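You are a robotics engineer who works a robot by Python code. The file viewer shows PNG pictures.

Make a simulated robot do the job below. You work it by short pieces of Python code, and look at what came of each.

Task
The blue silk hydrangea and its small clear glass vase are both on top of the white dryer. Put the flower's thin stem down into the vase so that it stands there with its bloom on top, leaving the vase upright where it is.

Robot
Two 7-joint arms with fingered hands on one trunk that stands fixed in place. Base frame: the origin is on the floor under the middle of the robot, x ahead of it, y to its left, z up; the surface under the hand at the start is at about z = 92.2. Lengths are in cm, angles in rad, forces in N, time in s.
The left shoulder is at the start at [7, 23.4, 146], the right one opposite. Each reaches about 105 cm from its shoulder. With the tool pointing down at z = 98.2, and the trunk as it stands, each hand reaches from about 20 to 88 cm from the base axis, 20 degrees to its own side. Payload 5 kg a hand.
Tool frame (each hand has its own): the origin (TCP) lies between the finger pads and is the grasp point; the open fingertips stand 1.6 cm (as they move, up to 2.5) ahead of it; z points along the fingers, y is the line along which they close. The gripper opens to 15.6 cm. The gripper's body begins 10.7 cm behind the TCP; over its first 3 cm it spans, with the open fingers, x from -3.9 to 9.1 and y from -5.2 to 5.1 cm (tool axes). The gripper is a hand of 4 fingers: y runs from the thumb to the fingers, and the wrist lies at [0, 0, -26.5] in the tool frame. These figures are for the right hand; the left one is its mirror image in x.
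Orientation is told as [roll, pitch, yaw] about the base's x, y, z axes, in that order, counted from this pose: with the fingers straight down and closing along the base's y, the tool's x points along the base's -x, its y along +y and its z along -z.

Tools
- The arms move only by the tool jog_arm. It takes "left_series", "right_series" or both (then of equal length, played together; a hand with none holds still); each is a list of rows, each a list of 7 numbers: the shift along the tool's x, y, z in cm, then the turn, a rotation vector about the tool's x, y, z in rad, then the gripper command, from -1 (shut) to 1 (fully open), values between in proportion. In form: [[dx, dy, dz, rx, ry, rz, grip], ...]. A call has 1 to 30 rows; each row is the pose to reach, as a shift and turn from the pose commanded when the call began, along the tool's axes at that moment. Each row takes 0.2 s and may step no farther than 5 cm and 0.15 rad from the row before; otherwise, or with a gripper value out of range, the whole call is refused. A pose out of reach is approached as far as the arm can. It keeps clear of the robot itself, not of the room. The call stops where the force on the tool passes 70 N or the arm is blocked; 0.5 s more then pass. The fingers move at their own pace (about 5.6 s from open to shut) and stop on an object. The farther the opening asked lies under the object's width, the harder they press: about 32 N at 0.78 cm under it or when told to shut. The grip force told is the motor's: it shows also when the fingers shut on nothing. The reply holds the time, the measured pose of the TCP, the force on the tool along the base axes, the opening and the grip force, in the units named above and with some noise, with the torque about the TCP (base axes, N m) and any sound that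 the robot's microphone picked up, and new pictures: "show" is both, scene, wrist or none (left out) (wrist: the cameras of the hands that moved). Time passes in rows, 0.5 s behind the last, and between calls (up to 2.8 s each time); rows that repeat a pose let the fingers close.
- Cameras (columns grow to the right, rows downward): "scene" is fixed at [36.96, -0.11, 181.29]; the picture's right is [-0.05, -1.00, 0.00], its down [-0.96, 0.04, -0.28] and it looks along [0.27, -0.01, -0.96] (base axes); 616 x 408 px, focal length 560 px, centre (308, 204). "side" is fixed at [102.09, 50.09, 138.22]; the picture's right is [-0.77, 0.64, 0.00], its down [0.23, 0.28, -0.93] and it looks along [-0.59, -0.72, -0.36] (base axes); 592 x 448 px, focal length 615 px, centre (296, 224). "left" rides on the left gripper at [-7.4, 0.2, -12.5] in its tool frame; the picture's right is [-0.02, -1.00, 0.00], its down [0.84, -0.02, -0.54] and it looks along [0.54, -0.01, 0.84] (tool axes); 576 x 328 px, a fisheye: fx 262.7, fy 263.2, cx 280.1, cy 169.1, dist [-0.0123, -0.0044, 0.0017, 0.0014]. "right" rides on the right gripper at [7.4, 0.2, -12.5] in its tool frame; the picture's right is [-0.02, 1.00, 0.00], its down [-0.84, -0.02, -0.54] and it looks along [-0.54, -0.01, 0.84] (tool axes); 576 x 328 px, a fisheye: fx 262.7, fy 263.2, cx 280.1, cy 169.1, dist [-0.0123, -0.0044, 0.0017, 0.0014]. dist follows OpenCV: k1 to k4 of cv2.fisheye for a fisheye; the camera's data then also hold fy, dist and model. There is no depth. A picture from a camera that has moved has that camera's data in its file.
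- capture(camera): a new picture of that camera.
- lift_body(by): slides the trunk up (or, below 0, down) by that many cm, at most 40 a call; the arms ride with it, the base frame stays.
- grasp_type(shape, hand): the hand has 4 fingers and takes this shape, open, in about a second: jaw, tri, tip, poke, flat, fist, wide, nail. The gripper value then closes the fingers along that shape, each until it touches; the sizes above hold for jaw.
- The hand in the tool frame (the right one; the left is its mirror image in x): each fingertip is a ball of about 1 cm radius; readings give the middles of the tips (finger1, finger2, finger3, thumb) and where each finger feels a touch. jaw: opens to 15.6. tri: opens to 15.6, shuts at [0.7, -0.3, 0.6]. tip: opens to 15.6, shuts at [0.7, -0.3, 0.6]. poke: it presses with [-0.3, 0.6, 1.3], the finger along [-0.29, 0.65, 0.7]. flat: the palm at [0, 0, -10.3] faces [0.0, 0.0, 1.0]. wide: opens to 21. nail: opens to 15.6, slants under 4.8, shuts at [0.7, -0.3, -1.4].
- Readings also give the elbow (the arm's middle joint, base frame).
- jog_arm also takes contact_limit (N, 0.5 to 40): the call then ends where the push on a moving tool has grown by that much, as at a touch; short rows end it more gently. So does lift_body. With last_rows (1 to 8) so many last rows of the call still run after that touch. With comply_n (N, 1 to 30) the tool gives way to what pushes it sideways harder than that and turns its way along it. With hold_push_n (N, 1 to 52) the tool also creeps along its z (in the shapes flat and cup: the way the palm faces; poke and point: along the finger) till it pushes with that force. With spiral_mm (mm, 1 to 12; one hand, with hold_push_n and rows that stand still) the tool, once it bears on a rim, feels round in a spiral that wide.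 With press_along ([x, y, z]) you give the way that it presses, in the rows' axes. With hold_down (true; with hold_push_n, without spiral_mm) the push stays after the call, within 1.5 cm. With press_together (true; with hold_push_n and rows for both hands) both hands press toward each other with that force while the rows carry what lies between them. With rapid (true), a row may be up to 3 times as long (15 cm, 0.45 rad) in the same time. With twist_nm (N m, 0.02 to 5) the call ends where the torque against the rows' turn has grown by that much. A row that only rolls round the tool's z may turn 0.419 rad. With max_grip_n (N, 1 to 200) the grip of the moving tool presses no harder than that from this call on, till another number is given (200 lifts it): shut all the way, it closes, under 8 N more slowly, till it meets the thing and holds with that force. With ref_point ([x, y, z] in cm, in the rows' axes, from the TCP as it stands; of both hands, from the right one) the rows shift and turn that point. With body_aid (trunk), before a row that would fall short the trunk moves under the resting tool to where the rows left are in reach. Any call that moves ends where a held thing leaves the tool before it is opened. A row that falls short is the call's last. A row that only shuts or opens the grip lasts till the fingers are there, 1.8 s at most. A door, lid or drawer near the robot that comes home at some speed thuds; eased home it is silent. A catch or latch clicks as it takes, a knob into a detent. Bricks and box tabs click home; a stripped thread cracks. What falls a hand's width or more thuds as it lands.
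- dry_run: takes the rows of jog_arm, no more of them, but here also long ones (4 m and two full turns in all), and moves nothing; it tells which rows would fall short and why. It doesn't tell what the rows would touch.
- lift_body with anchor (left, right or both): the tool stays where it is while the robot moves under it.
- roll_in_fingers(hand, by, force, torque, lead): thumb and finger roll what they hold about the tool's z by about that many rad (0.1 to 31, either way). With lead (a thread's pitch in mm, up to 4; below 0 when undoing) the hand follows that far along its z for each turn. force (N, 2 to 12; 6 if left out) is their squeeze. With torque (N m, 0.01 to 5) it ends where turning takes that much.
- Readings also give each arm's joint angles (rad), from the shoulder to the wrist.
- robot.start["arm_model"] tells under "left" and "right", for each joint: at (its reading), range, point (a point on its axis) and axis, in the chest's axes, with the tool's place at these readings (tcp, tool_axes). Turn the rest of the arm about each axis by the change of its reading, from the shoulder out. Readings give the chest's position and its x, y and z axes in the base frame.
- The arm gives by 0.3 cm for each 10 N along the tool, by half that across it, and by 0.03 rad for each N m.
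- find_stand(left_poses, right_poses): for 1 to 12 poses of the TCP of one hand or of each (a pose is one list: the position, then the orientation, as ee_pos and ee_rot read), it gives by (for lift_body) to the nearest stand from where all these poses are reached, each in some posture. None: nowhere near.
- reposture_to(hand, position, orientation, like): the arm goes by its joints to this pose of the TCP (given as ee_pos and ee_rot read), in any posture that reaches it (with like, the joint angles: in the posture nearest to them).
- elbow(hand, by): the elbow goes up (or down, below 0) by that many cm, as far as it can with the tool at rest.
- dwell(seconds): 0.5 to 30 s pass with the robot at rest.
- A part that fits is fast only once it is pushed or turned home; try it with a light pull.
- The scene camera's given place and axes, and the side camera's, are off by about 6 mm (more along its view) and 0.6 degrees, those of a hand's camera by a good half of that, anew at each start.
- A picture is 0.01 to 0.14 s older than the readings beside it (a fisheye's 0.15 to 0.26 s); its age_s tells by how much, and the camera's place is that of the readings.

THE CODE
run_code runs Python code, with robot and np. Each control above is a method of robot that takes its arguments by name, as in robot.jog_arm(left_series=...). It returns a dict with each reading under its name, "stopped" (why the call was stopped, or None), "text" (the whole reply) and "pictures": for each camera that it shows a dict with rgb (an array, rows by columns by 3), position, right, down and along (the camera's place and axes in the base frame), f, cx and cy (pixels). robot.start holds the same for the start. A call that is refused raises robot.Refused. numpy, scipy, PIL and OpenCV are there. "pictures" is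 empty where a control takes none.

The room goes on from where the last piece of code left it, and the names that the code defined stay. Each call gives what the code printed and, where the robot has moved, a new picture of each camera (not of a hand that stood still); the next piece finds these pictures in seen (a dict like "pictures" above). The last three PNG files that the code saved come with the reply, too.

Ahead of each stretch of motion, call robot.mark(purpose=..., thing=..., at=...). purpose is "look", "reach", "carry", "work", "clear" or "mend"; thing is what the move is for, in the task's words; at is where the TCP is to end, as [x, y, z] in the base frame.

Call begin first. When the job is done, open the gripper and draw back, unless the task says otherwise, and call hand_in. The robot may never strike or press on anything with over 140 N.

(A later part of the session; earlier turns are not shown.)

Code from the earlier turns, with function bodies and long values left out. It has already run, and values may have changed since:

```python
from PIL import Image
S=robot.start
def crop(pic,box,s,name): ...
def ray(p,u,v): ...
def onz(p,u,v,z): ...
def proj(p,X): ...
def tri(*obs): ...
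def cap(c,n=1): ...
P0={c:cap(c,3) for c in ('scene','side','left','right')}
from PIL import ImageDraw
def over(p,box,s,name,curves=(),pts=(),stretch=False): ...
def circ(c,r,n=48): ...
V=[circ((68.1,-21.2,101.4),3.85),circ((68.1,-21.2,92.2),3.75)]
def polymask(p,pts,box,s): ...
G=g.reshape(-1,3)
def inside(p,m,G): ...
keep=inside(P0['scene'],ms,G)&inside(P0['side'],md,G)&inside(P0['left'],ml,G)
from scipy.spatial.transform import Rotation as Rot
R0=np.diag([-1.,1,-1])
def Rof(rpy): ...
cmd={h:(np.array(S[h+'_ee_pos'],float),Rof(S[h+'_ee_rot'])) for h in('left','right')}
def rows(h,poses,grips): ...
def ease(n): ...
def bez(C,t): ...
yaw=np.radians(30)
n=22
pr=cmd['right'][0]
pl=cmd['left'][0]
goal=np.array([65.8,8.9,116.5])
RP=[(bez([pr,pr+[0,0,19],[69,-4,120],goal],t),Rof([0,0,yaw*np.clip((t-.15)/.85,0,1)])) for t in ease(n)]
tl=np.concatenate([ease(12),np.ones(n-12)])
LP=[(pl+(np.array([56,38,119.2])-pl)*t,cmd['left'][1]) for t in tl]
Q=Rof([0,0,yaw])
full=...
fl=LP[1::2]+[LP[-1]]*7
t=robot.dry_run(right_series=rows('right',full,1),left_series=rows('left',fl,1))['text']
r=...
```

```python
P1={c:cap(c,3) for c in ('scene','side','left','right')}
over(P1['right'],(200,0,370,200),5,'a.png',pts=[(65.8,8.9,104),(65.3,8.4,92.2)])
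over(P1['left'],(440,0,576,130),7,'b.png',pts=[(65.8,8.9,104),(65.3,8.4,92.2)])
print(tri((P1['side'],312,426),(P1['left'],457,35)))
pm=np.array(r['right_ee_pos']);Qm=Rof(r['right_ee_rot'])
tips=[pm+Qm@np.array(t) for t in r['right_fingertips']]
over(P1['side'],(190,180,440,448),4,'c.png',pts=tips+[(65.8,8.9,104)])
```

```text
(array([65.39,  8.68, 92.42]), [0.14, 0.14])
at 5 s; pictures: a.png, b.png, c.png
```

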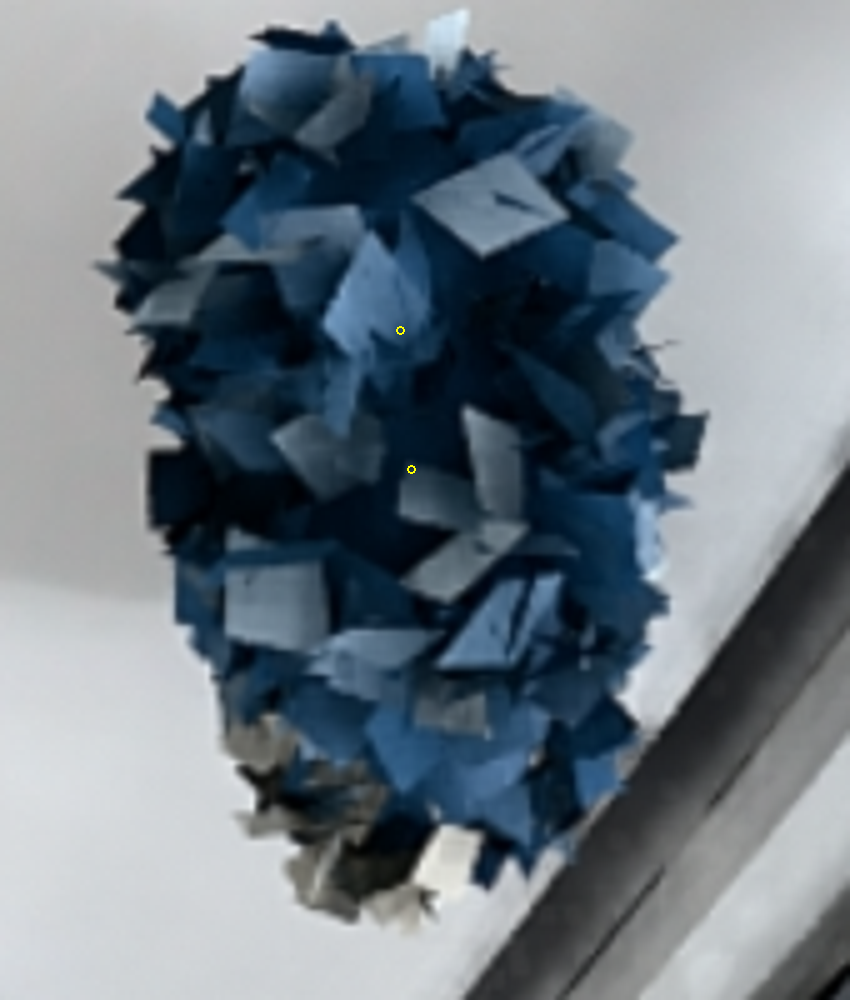

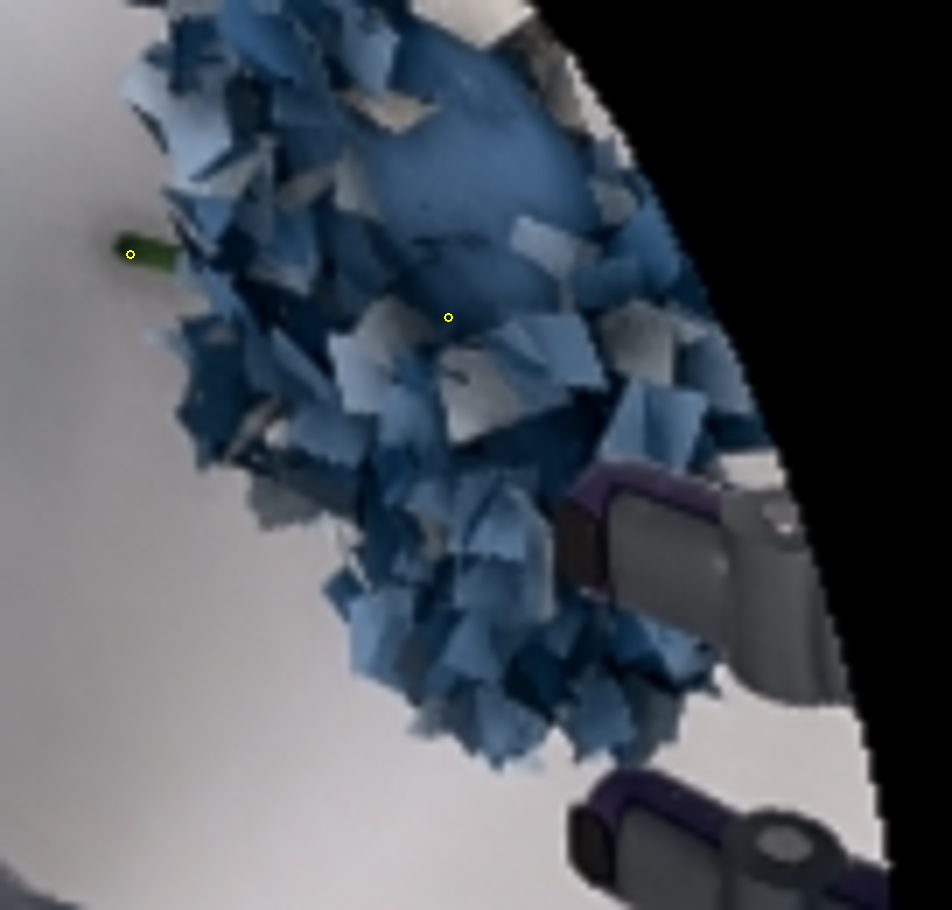

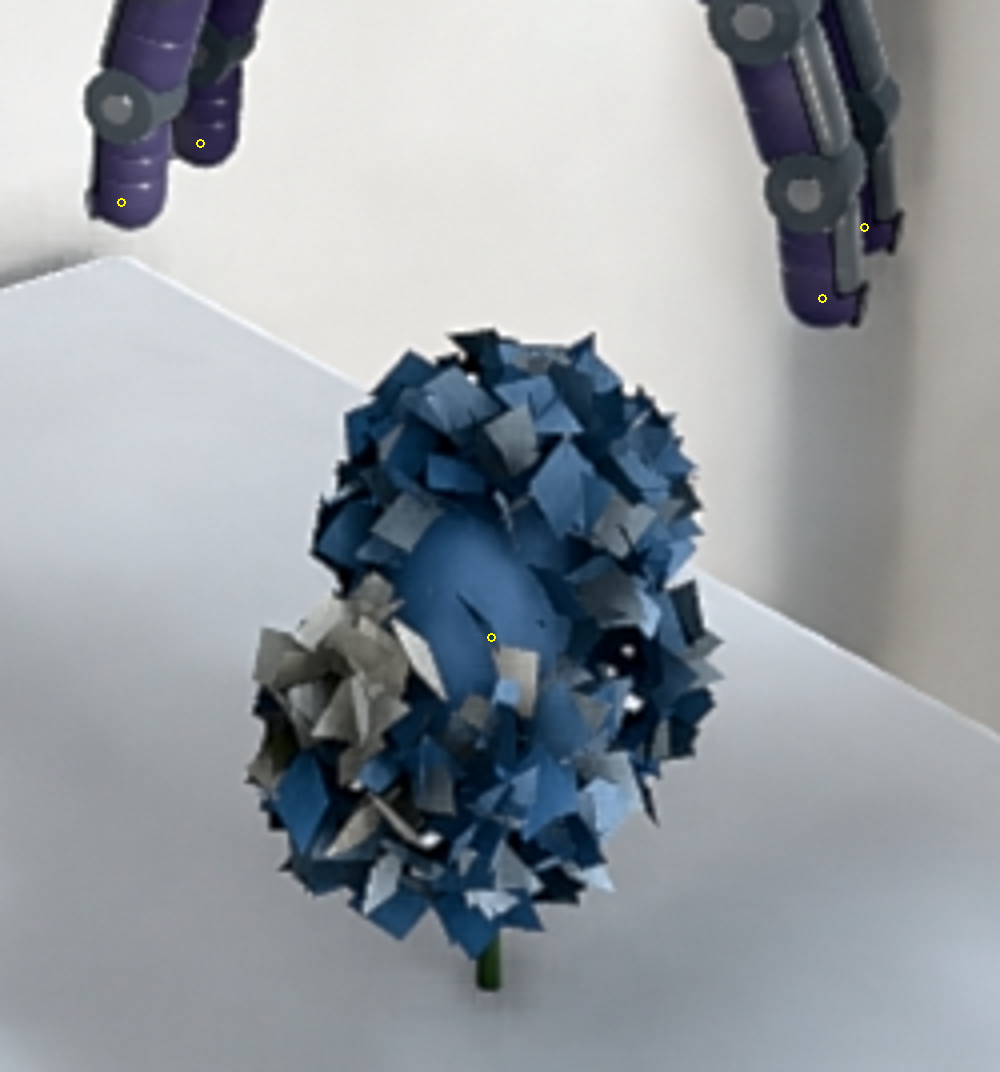

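```python
mr=polymask(P1['right'],[(255,35),(335,22),(465,10),(500,65),(570,92),(632,135),(678,238),(668,280),(650,340),(708,415),(690,500),(668,610),(635,680),(640,745),(620,795),(570,860),(485,890),(415,932),(330,915),(285,870),(238,820),(222,740),(180,630),(148,520),(148,450),(138,375),(100,265),(120,195),(150,100),(210,78)],(200,0),5)
ml1=polymask(P1['left'],[(165,-10),(960,-10),(960,480),(780,480),(720,690),(660,765),(490,770),(410,725),(350,665),(325,590),(340,530),(260,528),(245,475),(198,468),(178,410),(155,335),(175,270),(165,190),(122,90)],(440,0),7)
keep2=keep&inside(P1['right'],mr,G)&inside(P1['left'],ml1,G)
H=G[keep2];a=np.array([np.cos(yaw),np.sin(yaw)]);b=np.array([-a[1],a[0]])
A=(H[:,:2]-[65.4,8.6])@a;B=(H[:,:2]-[65.4,8.6])@b;Z=H[:,2]
print(H.mean(0))
im=Image.new('RGB',(1400,700),'white');d=ImageDraw.Draw(im)
def sc(X,Y,ox,oy):
    for x,y in zip(X,Y): d.rectangle((ox+x*14-2,oy-y*14-2,ox+x*14+2,oy-y*14+2),fill=(80,120,200))
    for t in range(-10,11,2):
        d.line((ox+t*14,oy-150,ox+t*14,oy+150),fill='red' if t==0 else (200,200,200)); d.line((ox-150,oy+t*14,ox+150,oy+t*14),fill='red' if t==0 else (200,200,200))
sc(A,Z-104,170,170);sc(A,B,520,170);m=abs(Z-103)<.3;sc(A[m],B[m],870,170);m=abs(Z-101.4)<.3;sc(A[m],B[m],1220,170)
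for i,t in enumerate((-4,-1.8,0.4,2.6)):
    m=abs(A-t)<.5; sc(B[m],Z[m]-104,170+350*i,520)
im.save('a.png')
```

```text
[ 67.4    9.54 101.61]
at 5 s; pictures: a.png
```

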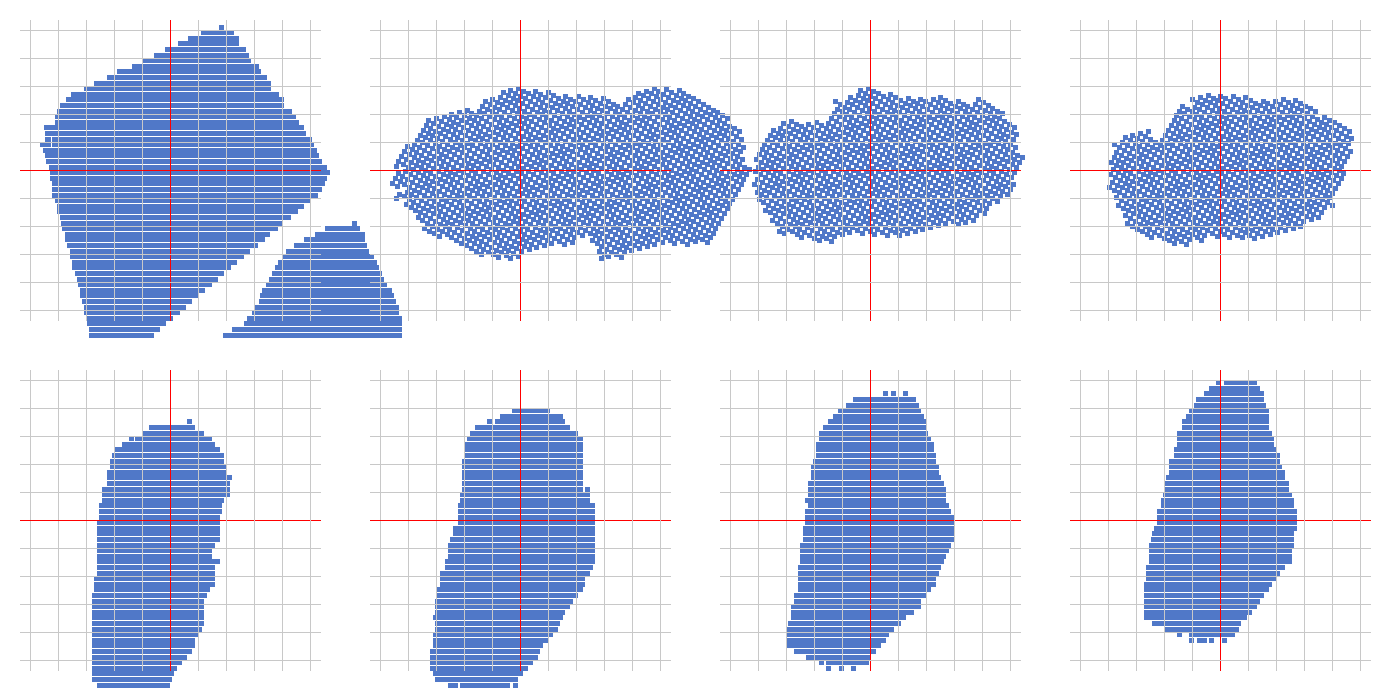

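```python
sd=lambda x,y:(P1['side'],190+x/4-.5,180+y/4-.5)
lf=lambda x,y:(P1['left'],440+x/7-.5,y/7-.5)
rt=lambda x,y:(P1['right'],200+x/5-.5,y/5-.5)
sn=lambda x,y:(P0['scene'],150+x/5-.5,70+y/5-.5)
for nm,o in dict(crease=(sd(625,530),lf(490,400),rt(495,460)),lb=(sd(615,810),lf(180,120)),g=(sd(610,590),lf(385,330)),g2=(sd(690,610),lf(285,500)),white=(sd(420,655),rt(450,865),sn(268,252)),topg=(sd(512,440),rt(470,560)),dia=(sd(560,490),rt(505,625),sn(348,402)),gl=(sd(405,520),rt(275,605),sn(460,350)),cream=(sd(518,675),lf(390,110)),front=(rt(492,205),sn(475,617)),fb=(rt(378,295),sn(500,522)),lobe=(sd(478,600),lf(480,160),(P0['left'],365,8))).items():
    X,e=tri(*o); print(nm,X,e,'A,B',round((X[:2]-[65.4,8.6])@a,1),round((X[:2]-[65.4,8.6])@b,1))
```

```text
crease [ 63.95  10.37 106.99] [1.01, 0.5, 0.78] A,B -0.4 2.3
lb [ 67.62  15.63 103.07] [0.2, 0.2] A,B 5.4 5.0
g [ 64.98  12.66 106.48] [0.36, 0.36] A,B 1.7 3.7
g2 [ 61.26  11.98 104.06] [0.46, 0.46] A,B -1.9 5.0
white [ 71.37  12.99 107.67] [0.15, 0.2, 0.35] A,B 7.4 0.8
topg [ 65.37   9.41 109.77] [0.2, 0.2] A,B 0.4 0.7
dia [ 65.85  10.88 109.21] [0.36, 0.28, 0.11] A,B 1.5 1.8
gl [ 67.93   7.7  107.75] [0.2, 0.35, 0.15] A,B 1.7 -2.0
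cream [ 68.83  13.4  106.23] [0.12, 0.12] A,B 5.4 2.4
front [ 60.38   7.56 106.42] [0.12, 0.12] A,B -4.9 1.6
fb [ 62.33   6.54 108.84] [0.16, 0.16] A,B -3.7 -0.2
lobe [ 68.63  11.65 107.23] [0.22, 0.32, 0.18] A,B 4.3 1.0
at 5 s; pictures: none, as the robot has not moved
```

```python
def line(h,p1,n,Q1=None):
    p0,Q0=cmd[h]; Q1=Q0 if Q1 is None else Q1
    rv=Rot.from_matrix(Q1@Q0.T).as_rotvec()
    return [(p0+(np.array(p1)-p0)*t,Rot.from_rotvec(rv*t).as_matrix()@Q0) for t in ease(n)]
def go(poses,grips,**k):
    r=robot.jog_arm(right_series=rows('right',poses,grips),**k)
    cmd['right']=poses[-1] if not r['stopped'] else (np.array(r['right_ee_pos']),Rof(r['right_ee_rot']))
    print('\n'.join(l for l in r['text'].split('\n') if not l.startswith(('left','chest','trunk')))); return r
robot.mark(purpose='reach',thing='blue silk hydrangea',at=[65.7,9.2,103.3])
r=go(line('right',[65.7,9.2,103.3],10),list(np.linspace(.98,.8,10)))
```

```text
t: 7.1
right_ee_pos: [65.77, 9.28, 103.33]
right_ee_rot: [0.0, -0.003, 0.525]
right_ft_force: [-0.6, -1.1, -0.7]
right_wrist_torque: [0.0, 0.01, 0.02]
right_finger_gap: 14.08
right_gripper_force: 0.2
right_shape: jaw
right_fingertips: [[2.22, 7.86, 0.74], [-2.24, 7.92, 0.74], [-2.19, -7.91, 0.73], [2.24, -7.91, 0.65]]
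right_joint angles: [1.091, 0.129, -1.34, 1.314, 1.07, -1.593, -0.97]
right_elbow: [38.6, -24.72, 130.38]
right joints allow a turn about the tool's z of: [4.363, -2.094]
at 7 s; pictures: scene, right, side
```

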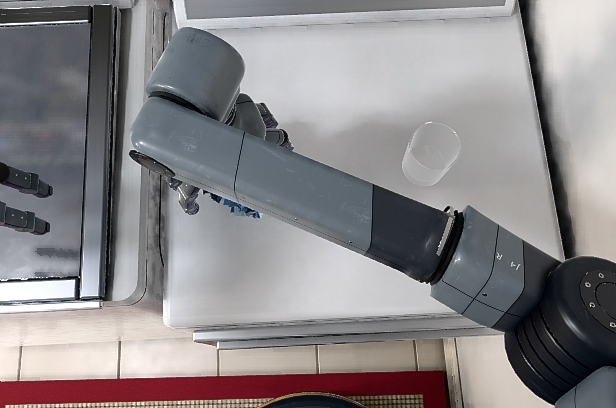

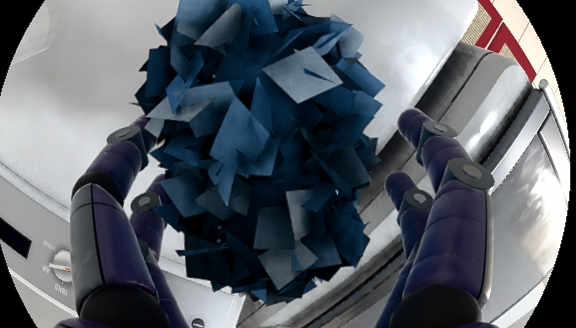

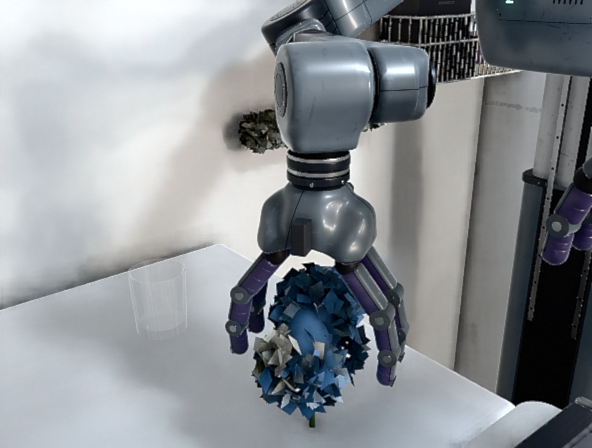

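```python
p0,Q0=cmd['right']; p1=p0+Q0@np.array([0,-.45,0])
robot.mark(purpose='reach',thing='blue silk hydrangea',at=[round(float(x),1) for x in p1])
ps=line('right',p1,2)+[(p1,Q0)]*4
r=go(ps,[.73,.66,-1,-1,-1,-1],max_grip_n=8)
```

```text
t: 11.5
right_ee_pos: [65.92, 8.8, 103.37]
right_ee_rot: [0.0, -0.004, 0.525]
right_ft_force: [-0.4, -0.2, -0.4]
right_mean force: [-0.09, -0.22, -0.08]
right_wrist_torque: [-0.02, -0.03, 0.04]
right_finger_gap: 6.72
right_gripper_force: 7.8
right_shape: jaw
right_fingertips: [[2.19, 3.62, 0.54], [-2.19, 4.09, 0.58], [-2.21, -4.13, 0.68], [2.15, -4.52, 0.58]]
right_touch: [[2.08, 2.89, 0.61], [-2.37, 3.44, 0.58], [-2.07, -3.28, 0.51], [2.32, -3.68, 0.6]]
right_joint angles: [1.091, 0.138, -1.337, 1.316, 1.07, -1.592, -0.977]
right_elbow: [38.69, -25.03, 130.28]
right joints allow a turn about the tool's z of: [4.363, -2.094]
at 12 s; pictures: scene, right, side
```

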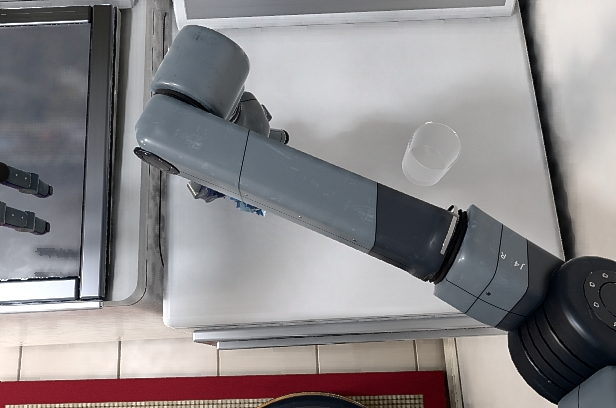

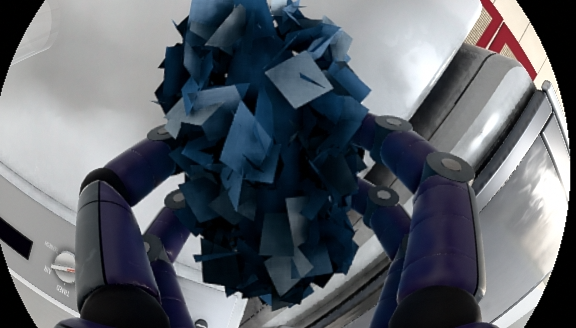

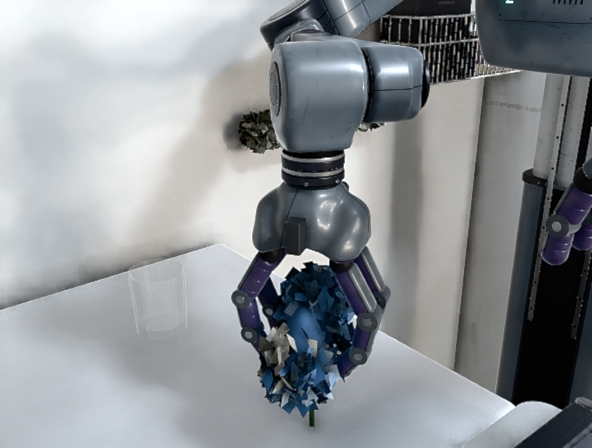

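```python
Pg=seen
p0,Q0=cmd['right']
goal=np.array([68.8,-21.2,114.5])
robot.mark(purpose='carry',thing='blue silk hydrangea',at=[68.8,-21.2,105.0])
ps=[(bez([p0,p0+[0,0,14],goal+[-.7,7,4],goal],t),Q0) for t in ease(22)]
r=go(ps,-1)
```

```text
t: 14.0
right_ee_pos: [67.09, -2.47, 115.39]
right_ee_rot: [0.002, -0.007, 0.523]
right_ft_force: [0.0, -0.2, -0.3]
right_wrist_torque: [0.06, -0.02, 0.0]
right_finger_gap: 4.09
right_gripper_force: 0.2
right_shape: jaw
right_fingertips: [[2.22, 2.43, 0.6], [-2.19, 2.67, 0.6], [-2.18, -2.71, 0.54], [2.23, -3.14, 0.6]]
right_joint angles: [1.169, 0.401, -1.18, 1.588, 1.196, -1.782, -1.023]
right_elbow: [38.11, -34.4, 134.12]
right joints allow a turn about the tool's z of: [4.189, -1.92]
stopped in row 11 (right hand): the held thing left the tool; the commanded pose is now the measured one
at 14 s; pictures: scene, right, side
```

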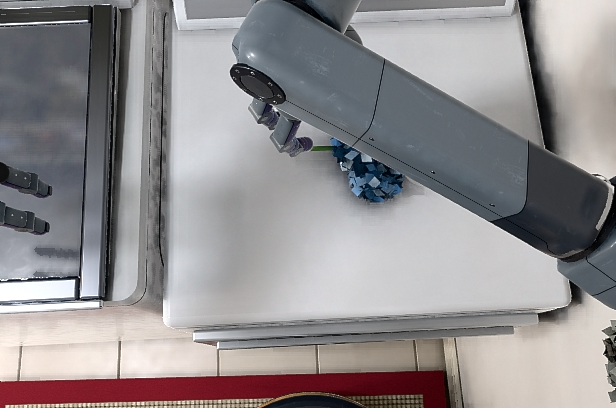

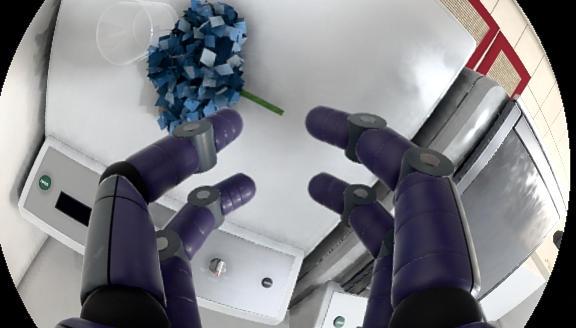

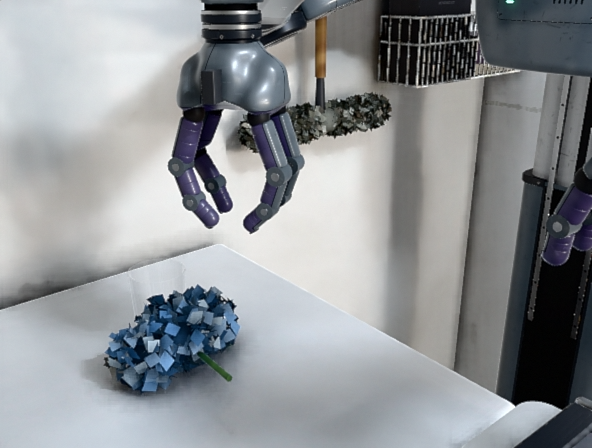

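```python
print(r['text'][-400:])
P2={c:cap(c,3) for c in ('scene','side','left','right')}
over(P2['right'],(80,0,310,160),5,'a.png')
over(P2['side'],(85,245,265,410),6,'b.png',V)
A_=over(P1['side'],(225,240,405,440),4,'t.png');B_=over(Pg['side'],(225,240,405,440),4,'t.png')
im=Image.new('RGB',(1440,800));im.paste(A_,(0,0));im.paste(B_,(720,0));im.save('c.png')
import os; os.remove('t.png')
```

```text
1.18, 1.588, 1.196, -1.782, -1.023]
right_elbow: [38.11, -34.4, 134.12]
right joints allow a turn about the tool's z of: [4.189, -1.92]
trunk travel left (down, up): [-84.5, 9.5]
chest position: [-0.05, -0.08, 145.91]
chest axes: [[1.0, 0.0001, 0.0], [-0.0001, 1.0, 0.0006], [0.0, -0.0006, 1.0]]
stopped in row 11 (right hand): the held thing left the tool; the commanded pose is now the measured one
at 15 s; pictures: a.png, b.png, c.png
```

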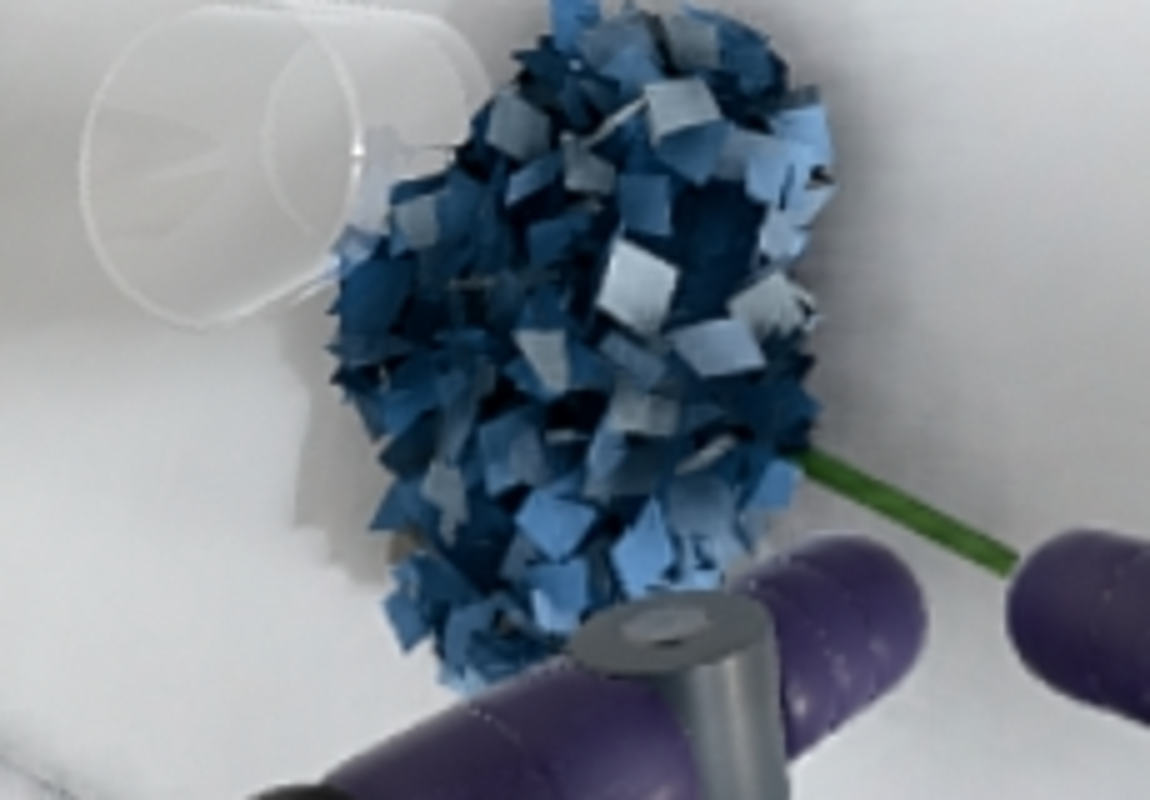

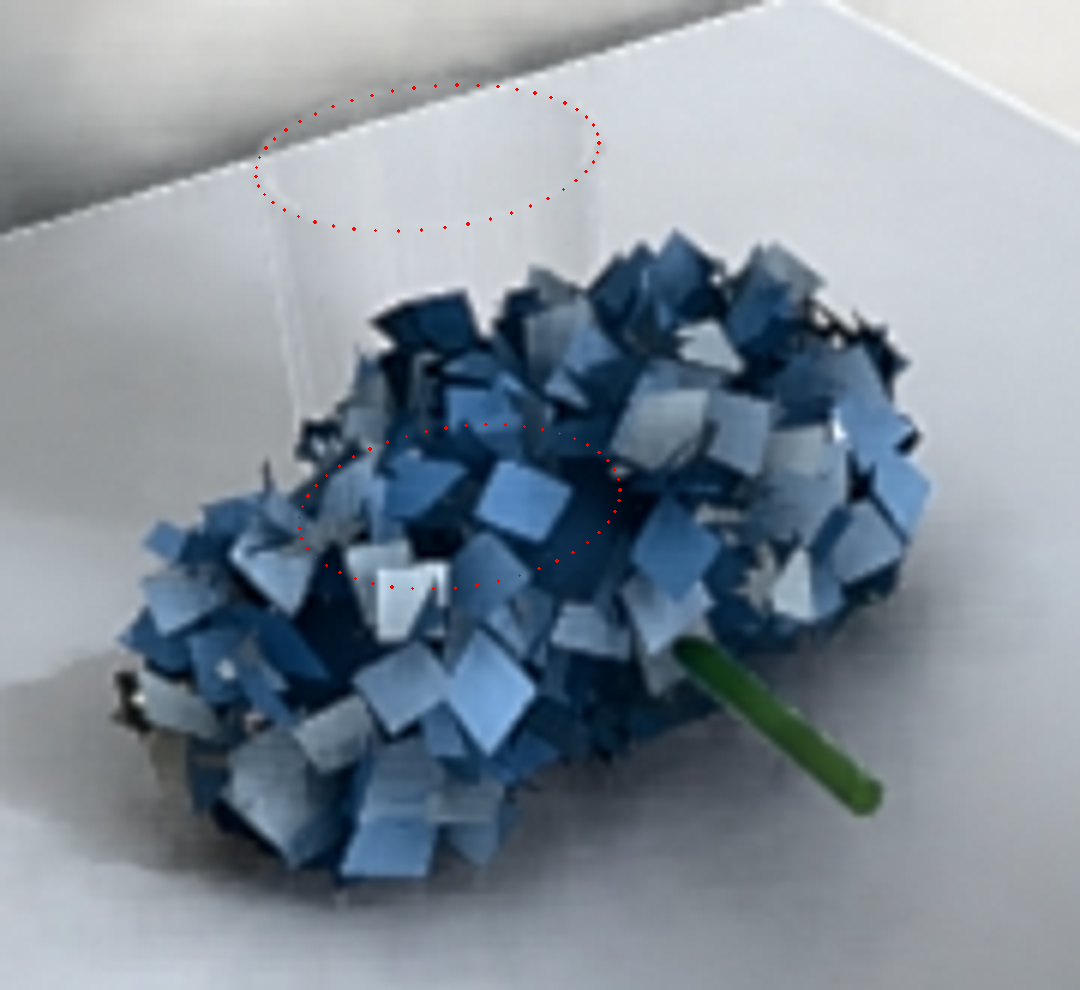

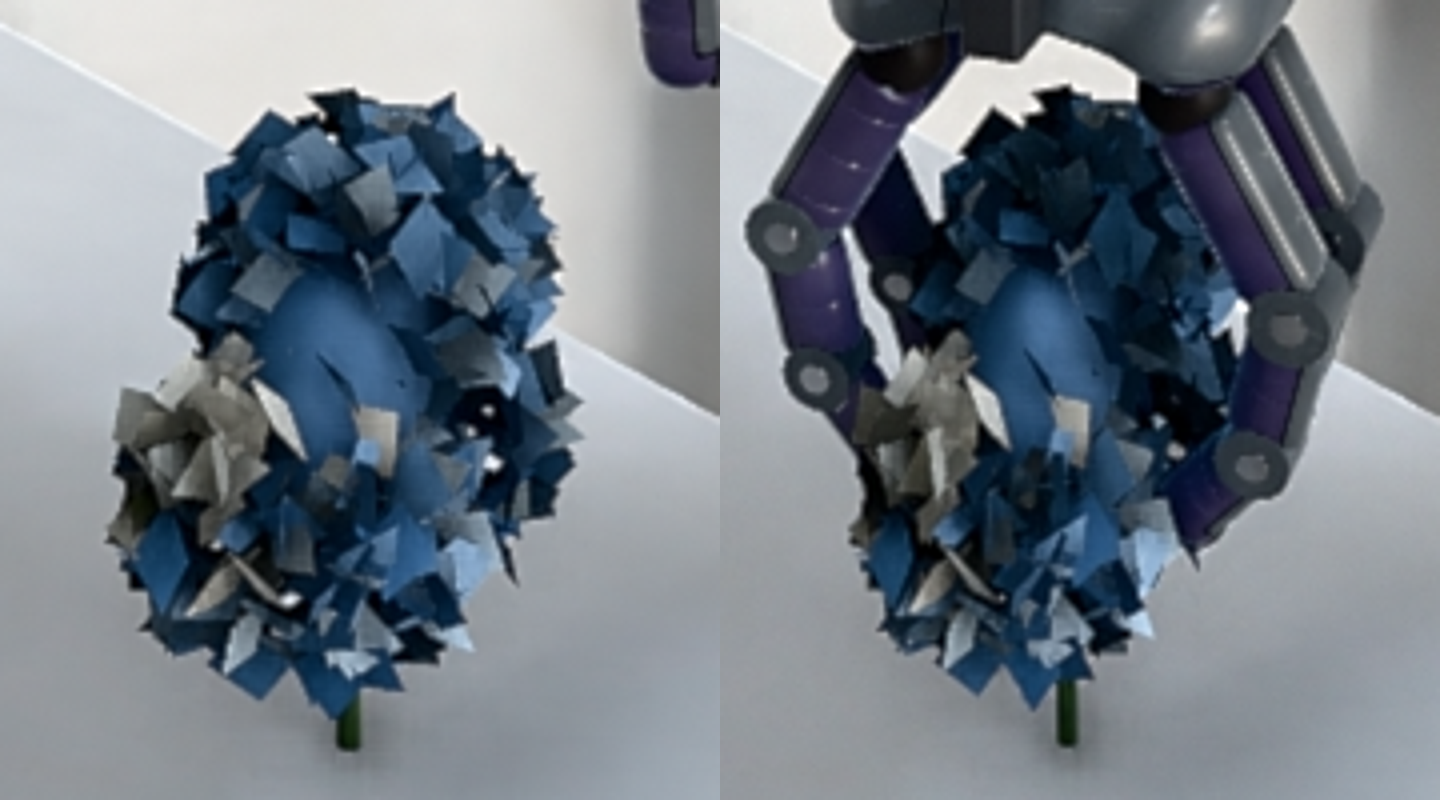

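```python
sd2=lambda x,y:(P2['side'],85+x/6-.5,245+y/6-.5)
rt2=lambda x,y:(P2['right'],80+x/5-.5,y/5-.5)
tip,e=tri(sd2(868,800),rt2(1012,566));print('tip',tip,e)
def plane(o1,o2):
    o,d1=ray(*o1);_,d2=ray(*o2);n=np.cross(d1,d2);return o,n/np.linalg.norm(n)
o1,n1=plane(sd2(868,800),sd2(690,650));o2,n2=plane(rt2(1012,566),rt2(805,460))
u=np.cross(n1,n2);u/=np.linalg.norm(u);print('dir',u)
for nm,o in dict(w=(sd2(660,425),rt2(638,285)),l=(sd2(520,500),rt2(645,412)),g=(sd2(560,335),rt2(545,355)),k=(sd2(410,600),rt2(555,520)),m=(sd2(490,695),rt2(645,545)),n=(sd2(705,345),rt2(588,168))).items(): print(nm,tri(*o))
over(P2['scene'],(280,110,430,220),7,'a.png',pts=[tip])
over(P2['left'],(430,0,576,110),7,'b.png',pts=[tip])
```

```text
tip [70.82  0.15 96.73] [0.21, 0.21]
dir [-0.02 -1.   -0.01]
w (array([ 68.15, -11.08,  98.8 ]), [0.07, 0.07])
l (array([ 71.43, -10.12,  98.48]), [0.63, 0.63])
g (array([ 69.8 , -11.99, 101.13]), [0.11, 0.11])
k (array([ 74.63, -10.76,  97.4 ]), [0.27, 0.27])
m (array([74.49, -8.3 , 96.42]), [0.49, 0.49])
n (array([ 65.95, -13.08,  99.15]), [0.08, 0.08])
at 15 s; pictures: a.png, b.png
```

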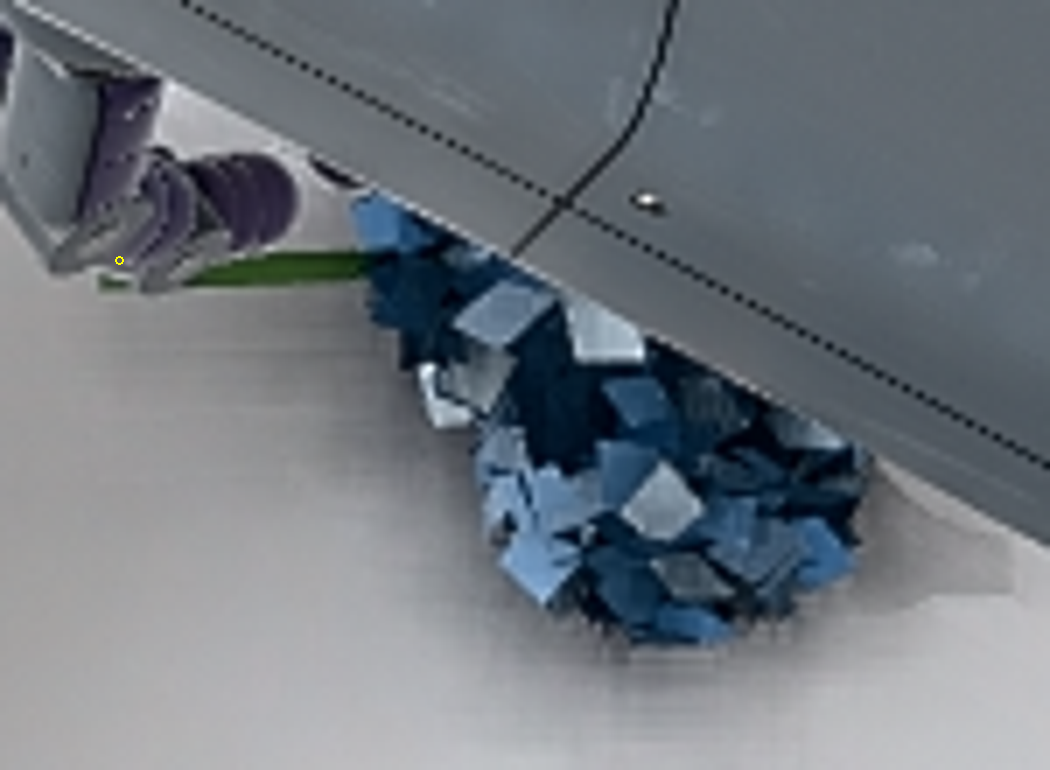

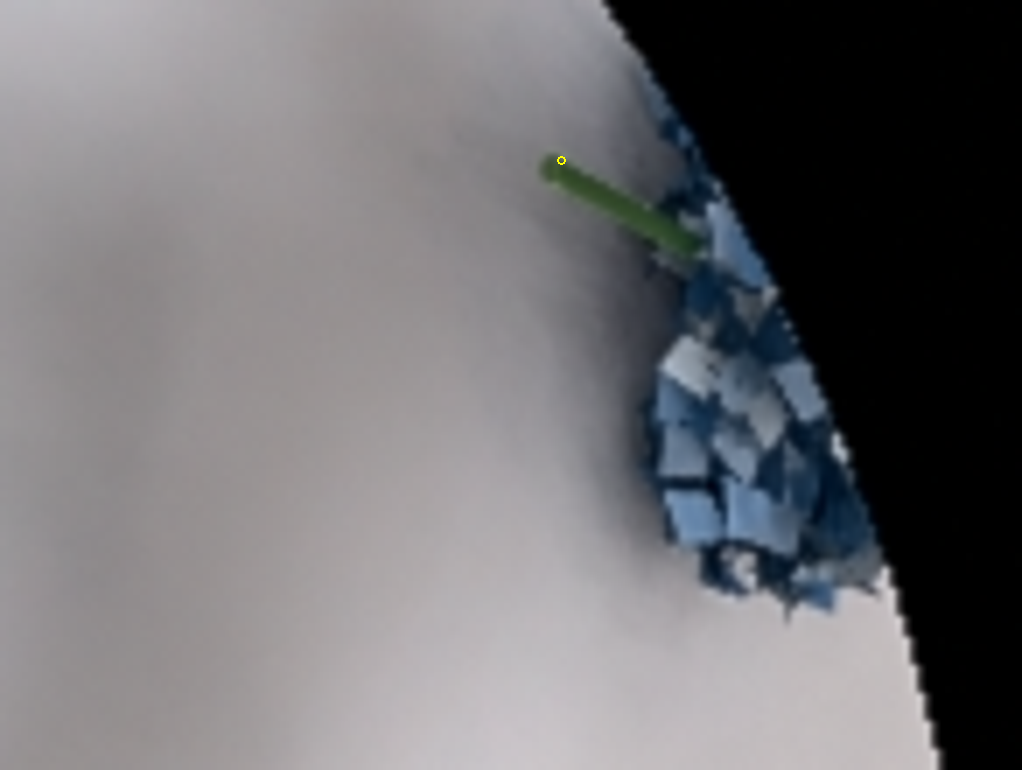

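```python
sn2=lambda x,y:(P2['scene'],280+x/7-.5,110+y/7-.5)
lf2=lambda x,y:(P2['left'],430+x/7-.5,y/7-.5)
tip,e=tri(sd2(868,800),rt2(1012,566),sn2(100,278),lf2(550,167));print(tip,e)
pl_=[plane(sd2(868,800),sd2(690,650)),plane(rt2(1012,566),rt2(805,460)),plane(sn2(200,273),sn2(365,263)),plane(lf2(550,167),lf2(695,247))]
N=np.array([n for _,n in pl_]);u=np.linalg.svd(N)[2][-1];u*=-np.sign(u[1]);print(u,N@u)
def ell(c,Rm,ax,n=60):
    t=np.linspace(0,2*np.pi,n,endpoint=False);o=[]
    for i,j in((0,1),(0,2),(1,2)): o.append(c+np.outer(np.cos(t)*ax[i],Rm[:,i])+np.outer(np.sin(t)*ax[j],Rm[:,j]))
    return o
eA=np.cross([0,0,1.],u);eA/=np.linalg.norm(eA);eB=np.cross(u,eA);RF=np.stack([eA,eB,u],1);print(RF)
cB=tip+12*u;print(cB)
E=ell(cB,RF,(8.5,4.2,5.3))
over(P2['right'],(80,0,310,160),5,'a.png',E+[circ((68.4,-21.4,101.4),3.85)])
over(P2['side'],(85,245,265,410),6,'b.png',E)
A_=over(P1['side'],(115,245,205,305),8,'c.png',stretch=(170,230));B_=over(P2['side'],(115,245,205,305),8,'c.png',stretch=(170,230))
C_=over(P2['scene'],(280,110,430,220),5,'c.png',E)
im=Image.new('RGB',(1480,960));im.paste(A_,(0,0));im.paste(B_,(0,480));im.paste(C_,(725,0));im.save('c.png')
```

```text
[70.67  0.32 96.61] [0.1, 0.44, 0.35, 0.15]
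[-0.01 -1.    0.01] [ 0.   -0.01  0.02 -0.01]
[[ 1.    0.   -0.01]
 [-0.01  0.01 -1.  ]
 [ 0.    1.    0.01]]
[ 70.59 -11.67  96.73]
at 15 s; pictures: a.png, b.png, c.png
```

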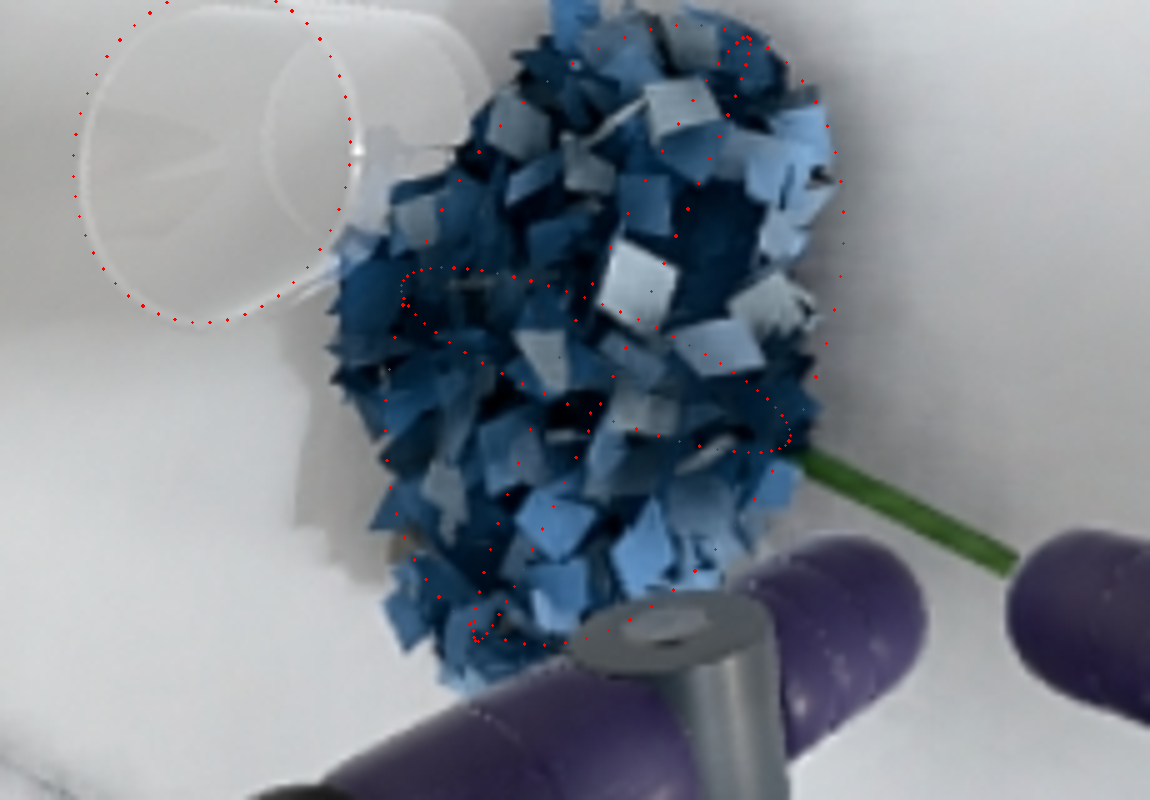

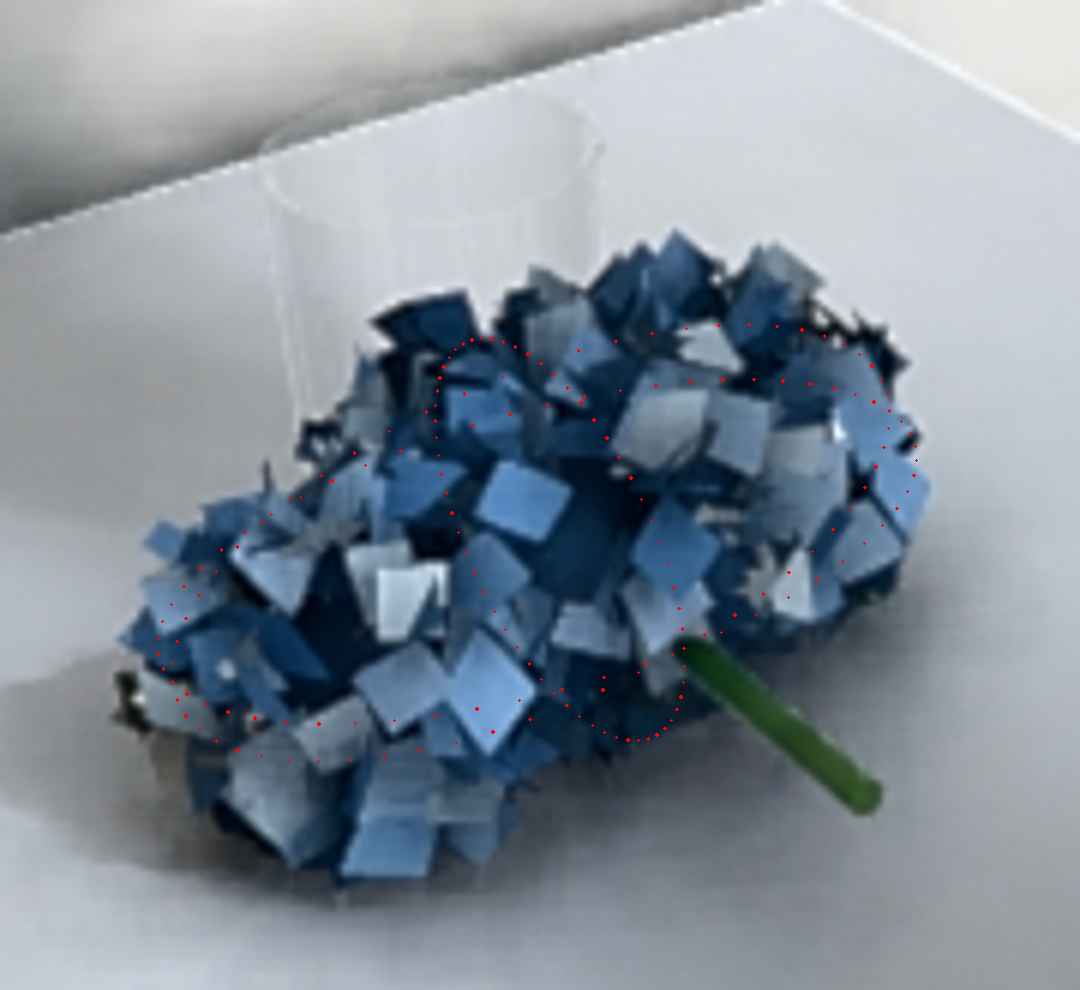

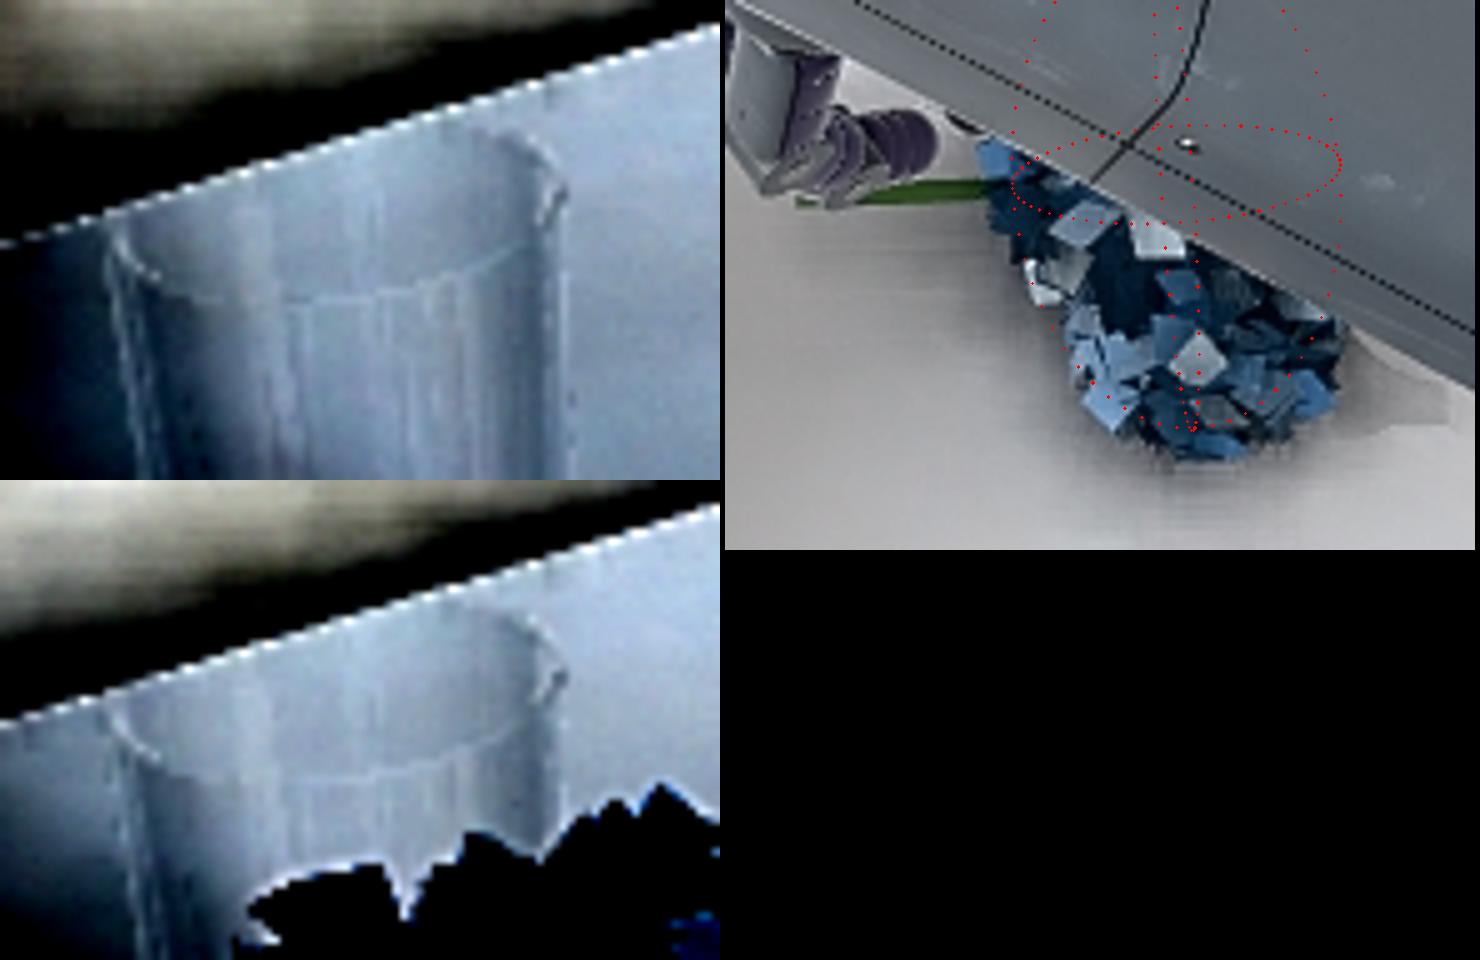

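```python
# finger geometry from the earlier side picture
pm=np.array([65.92,8.73,116.38]);Qm=Rof([.007,.005,.522])
def onplane(p,u_,v_,p0,n):
    o,d=ray(p,u_,v_);return o+d*((p0-o)@n)/(d@n)
for q in [(268,122),(229,170),(219,205),(220,229),(343,125),(379,184),(391,227),(395,254)]:
    print(Qm.T@(onplane(P1['side'],*q,pm+Qm@[-3,0,0],Qm[:,0])-pm))
th=np.radians(15)
Rx=lambda t:Rot.from_rotvec([t,0,0]).as_matrix(); Rz=lambda t:Rot.from_rotvec([0,0,t]).as_matrix()
Qg=Rx(th)@Rof([0,0,np.pi/2]); print(Qg)
pg=np.array([70.7,-12.3,96.8])
for phi in (-45,-30,0):
    Qf=Rz(np.radians(90+phi))@Rx(-np.pi/2)@Qg
    rv=Rot.from_matrix(Qf@Qg.T).as_rotvec()
    seq=[(pg-10*Qg[:,2],Qg),(pg,Qg),(pg+[0,2,4],Qg)]+[(pg+[0,2,4]+t*np.array([-2,2,16]),Rot.from_rotvec(rv*t).as_matrix()@Qg) for t in(.25,.5,.75,1)]+[(np.array(p),Qf) for p in([68.4,-21.4,117],[68.4,-21.4,106])]+[(np.array([68.4,-21.4,106])-14*Qf[:,2],Qf)]
    print(phi,Qf[:,2],robot.dry_run(right_series=rows('right',seq,1))['text'])
```

```text
[ -3.    -2.97 -10.62]
[-3.   -6.99 -5.9 ]
[-3.   -8.23 -2.33]
[-3.   -8.28  0.13]
[ -3.     3.81 -10.83]
[-3.    7.07 -6.01]
[-3.    8.28 -2.26]
[-3.    8.76  0.21]
[[-0.   -1.    0.  ]
 [-0.97  0.    0.26]
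 [-0.26  0.   -0.97]]
-45 [ 0.68 -0.68 -0.26] every row is in reach
right fingertips at the last pose, as now bent (base frame): [[59.0, -13.1, 111.7], [57.9, -12.7, 107.4], [59.4, -11.3, 107.4], [60.6, -11.5, 111.7]]
-30 [ 0.84 -0.48 -0.26] every row is in reach
right fingertips at the last pose, as now bent (base frame): [[57.2, -15.8, 111.7], [56.0, -15.6, 107.4], [57.1, -14.0, 107.4], [58.3, -13.9, 111.7]]
0 [ 0.97 -0.   -0.26] every row is in reach
right fingertips at the last pose, as now bent (base frame): [[55.9, -22.1, 111.7], [54.8, -22.6, 107.4], [54.9, -20.6, 107.4], [55.9, -19.9, 111.7]]
at 15 s; pictures: scene, right, side
```

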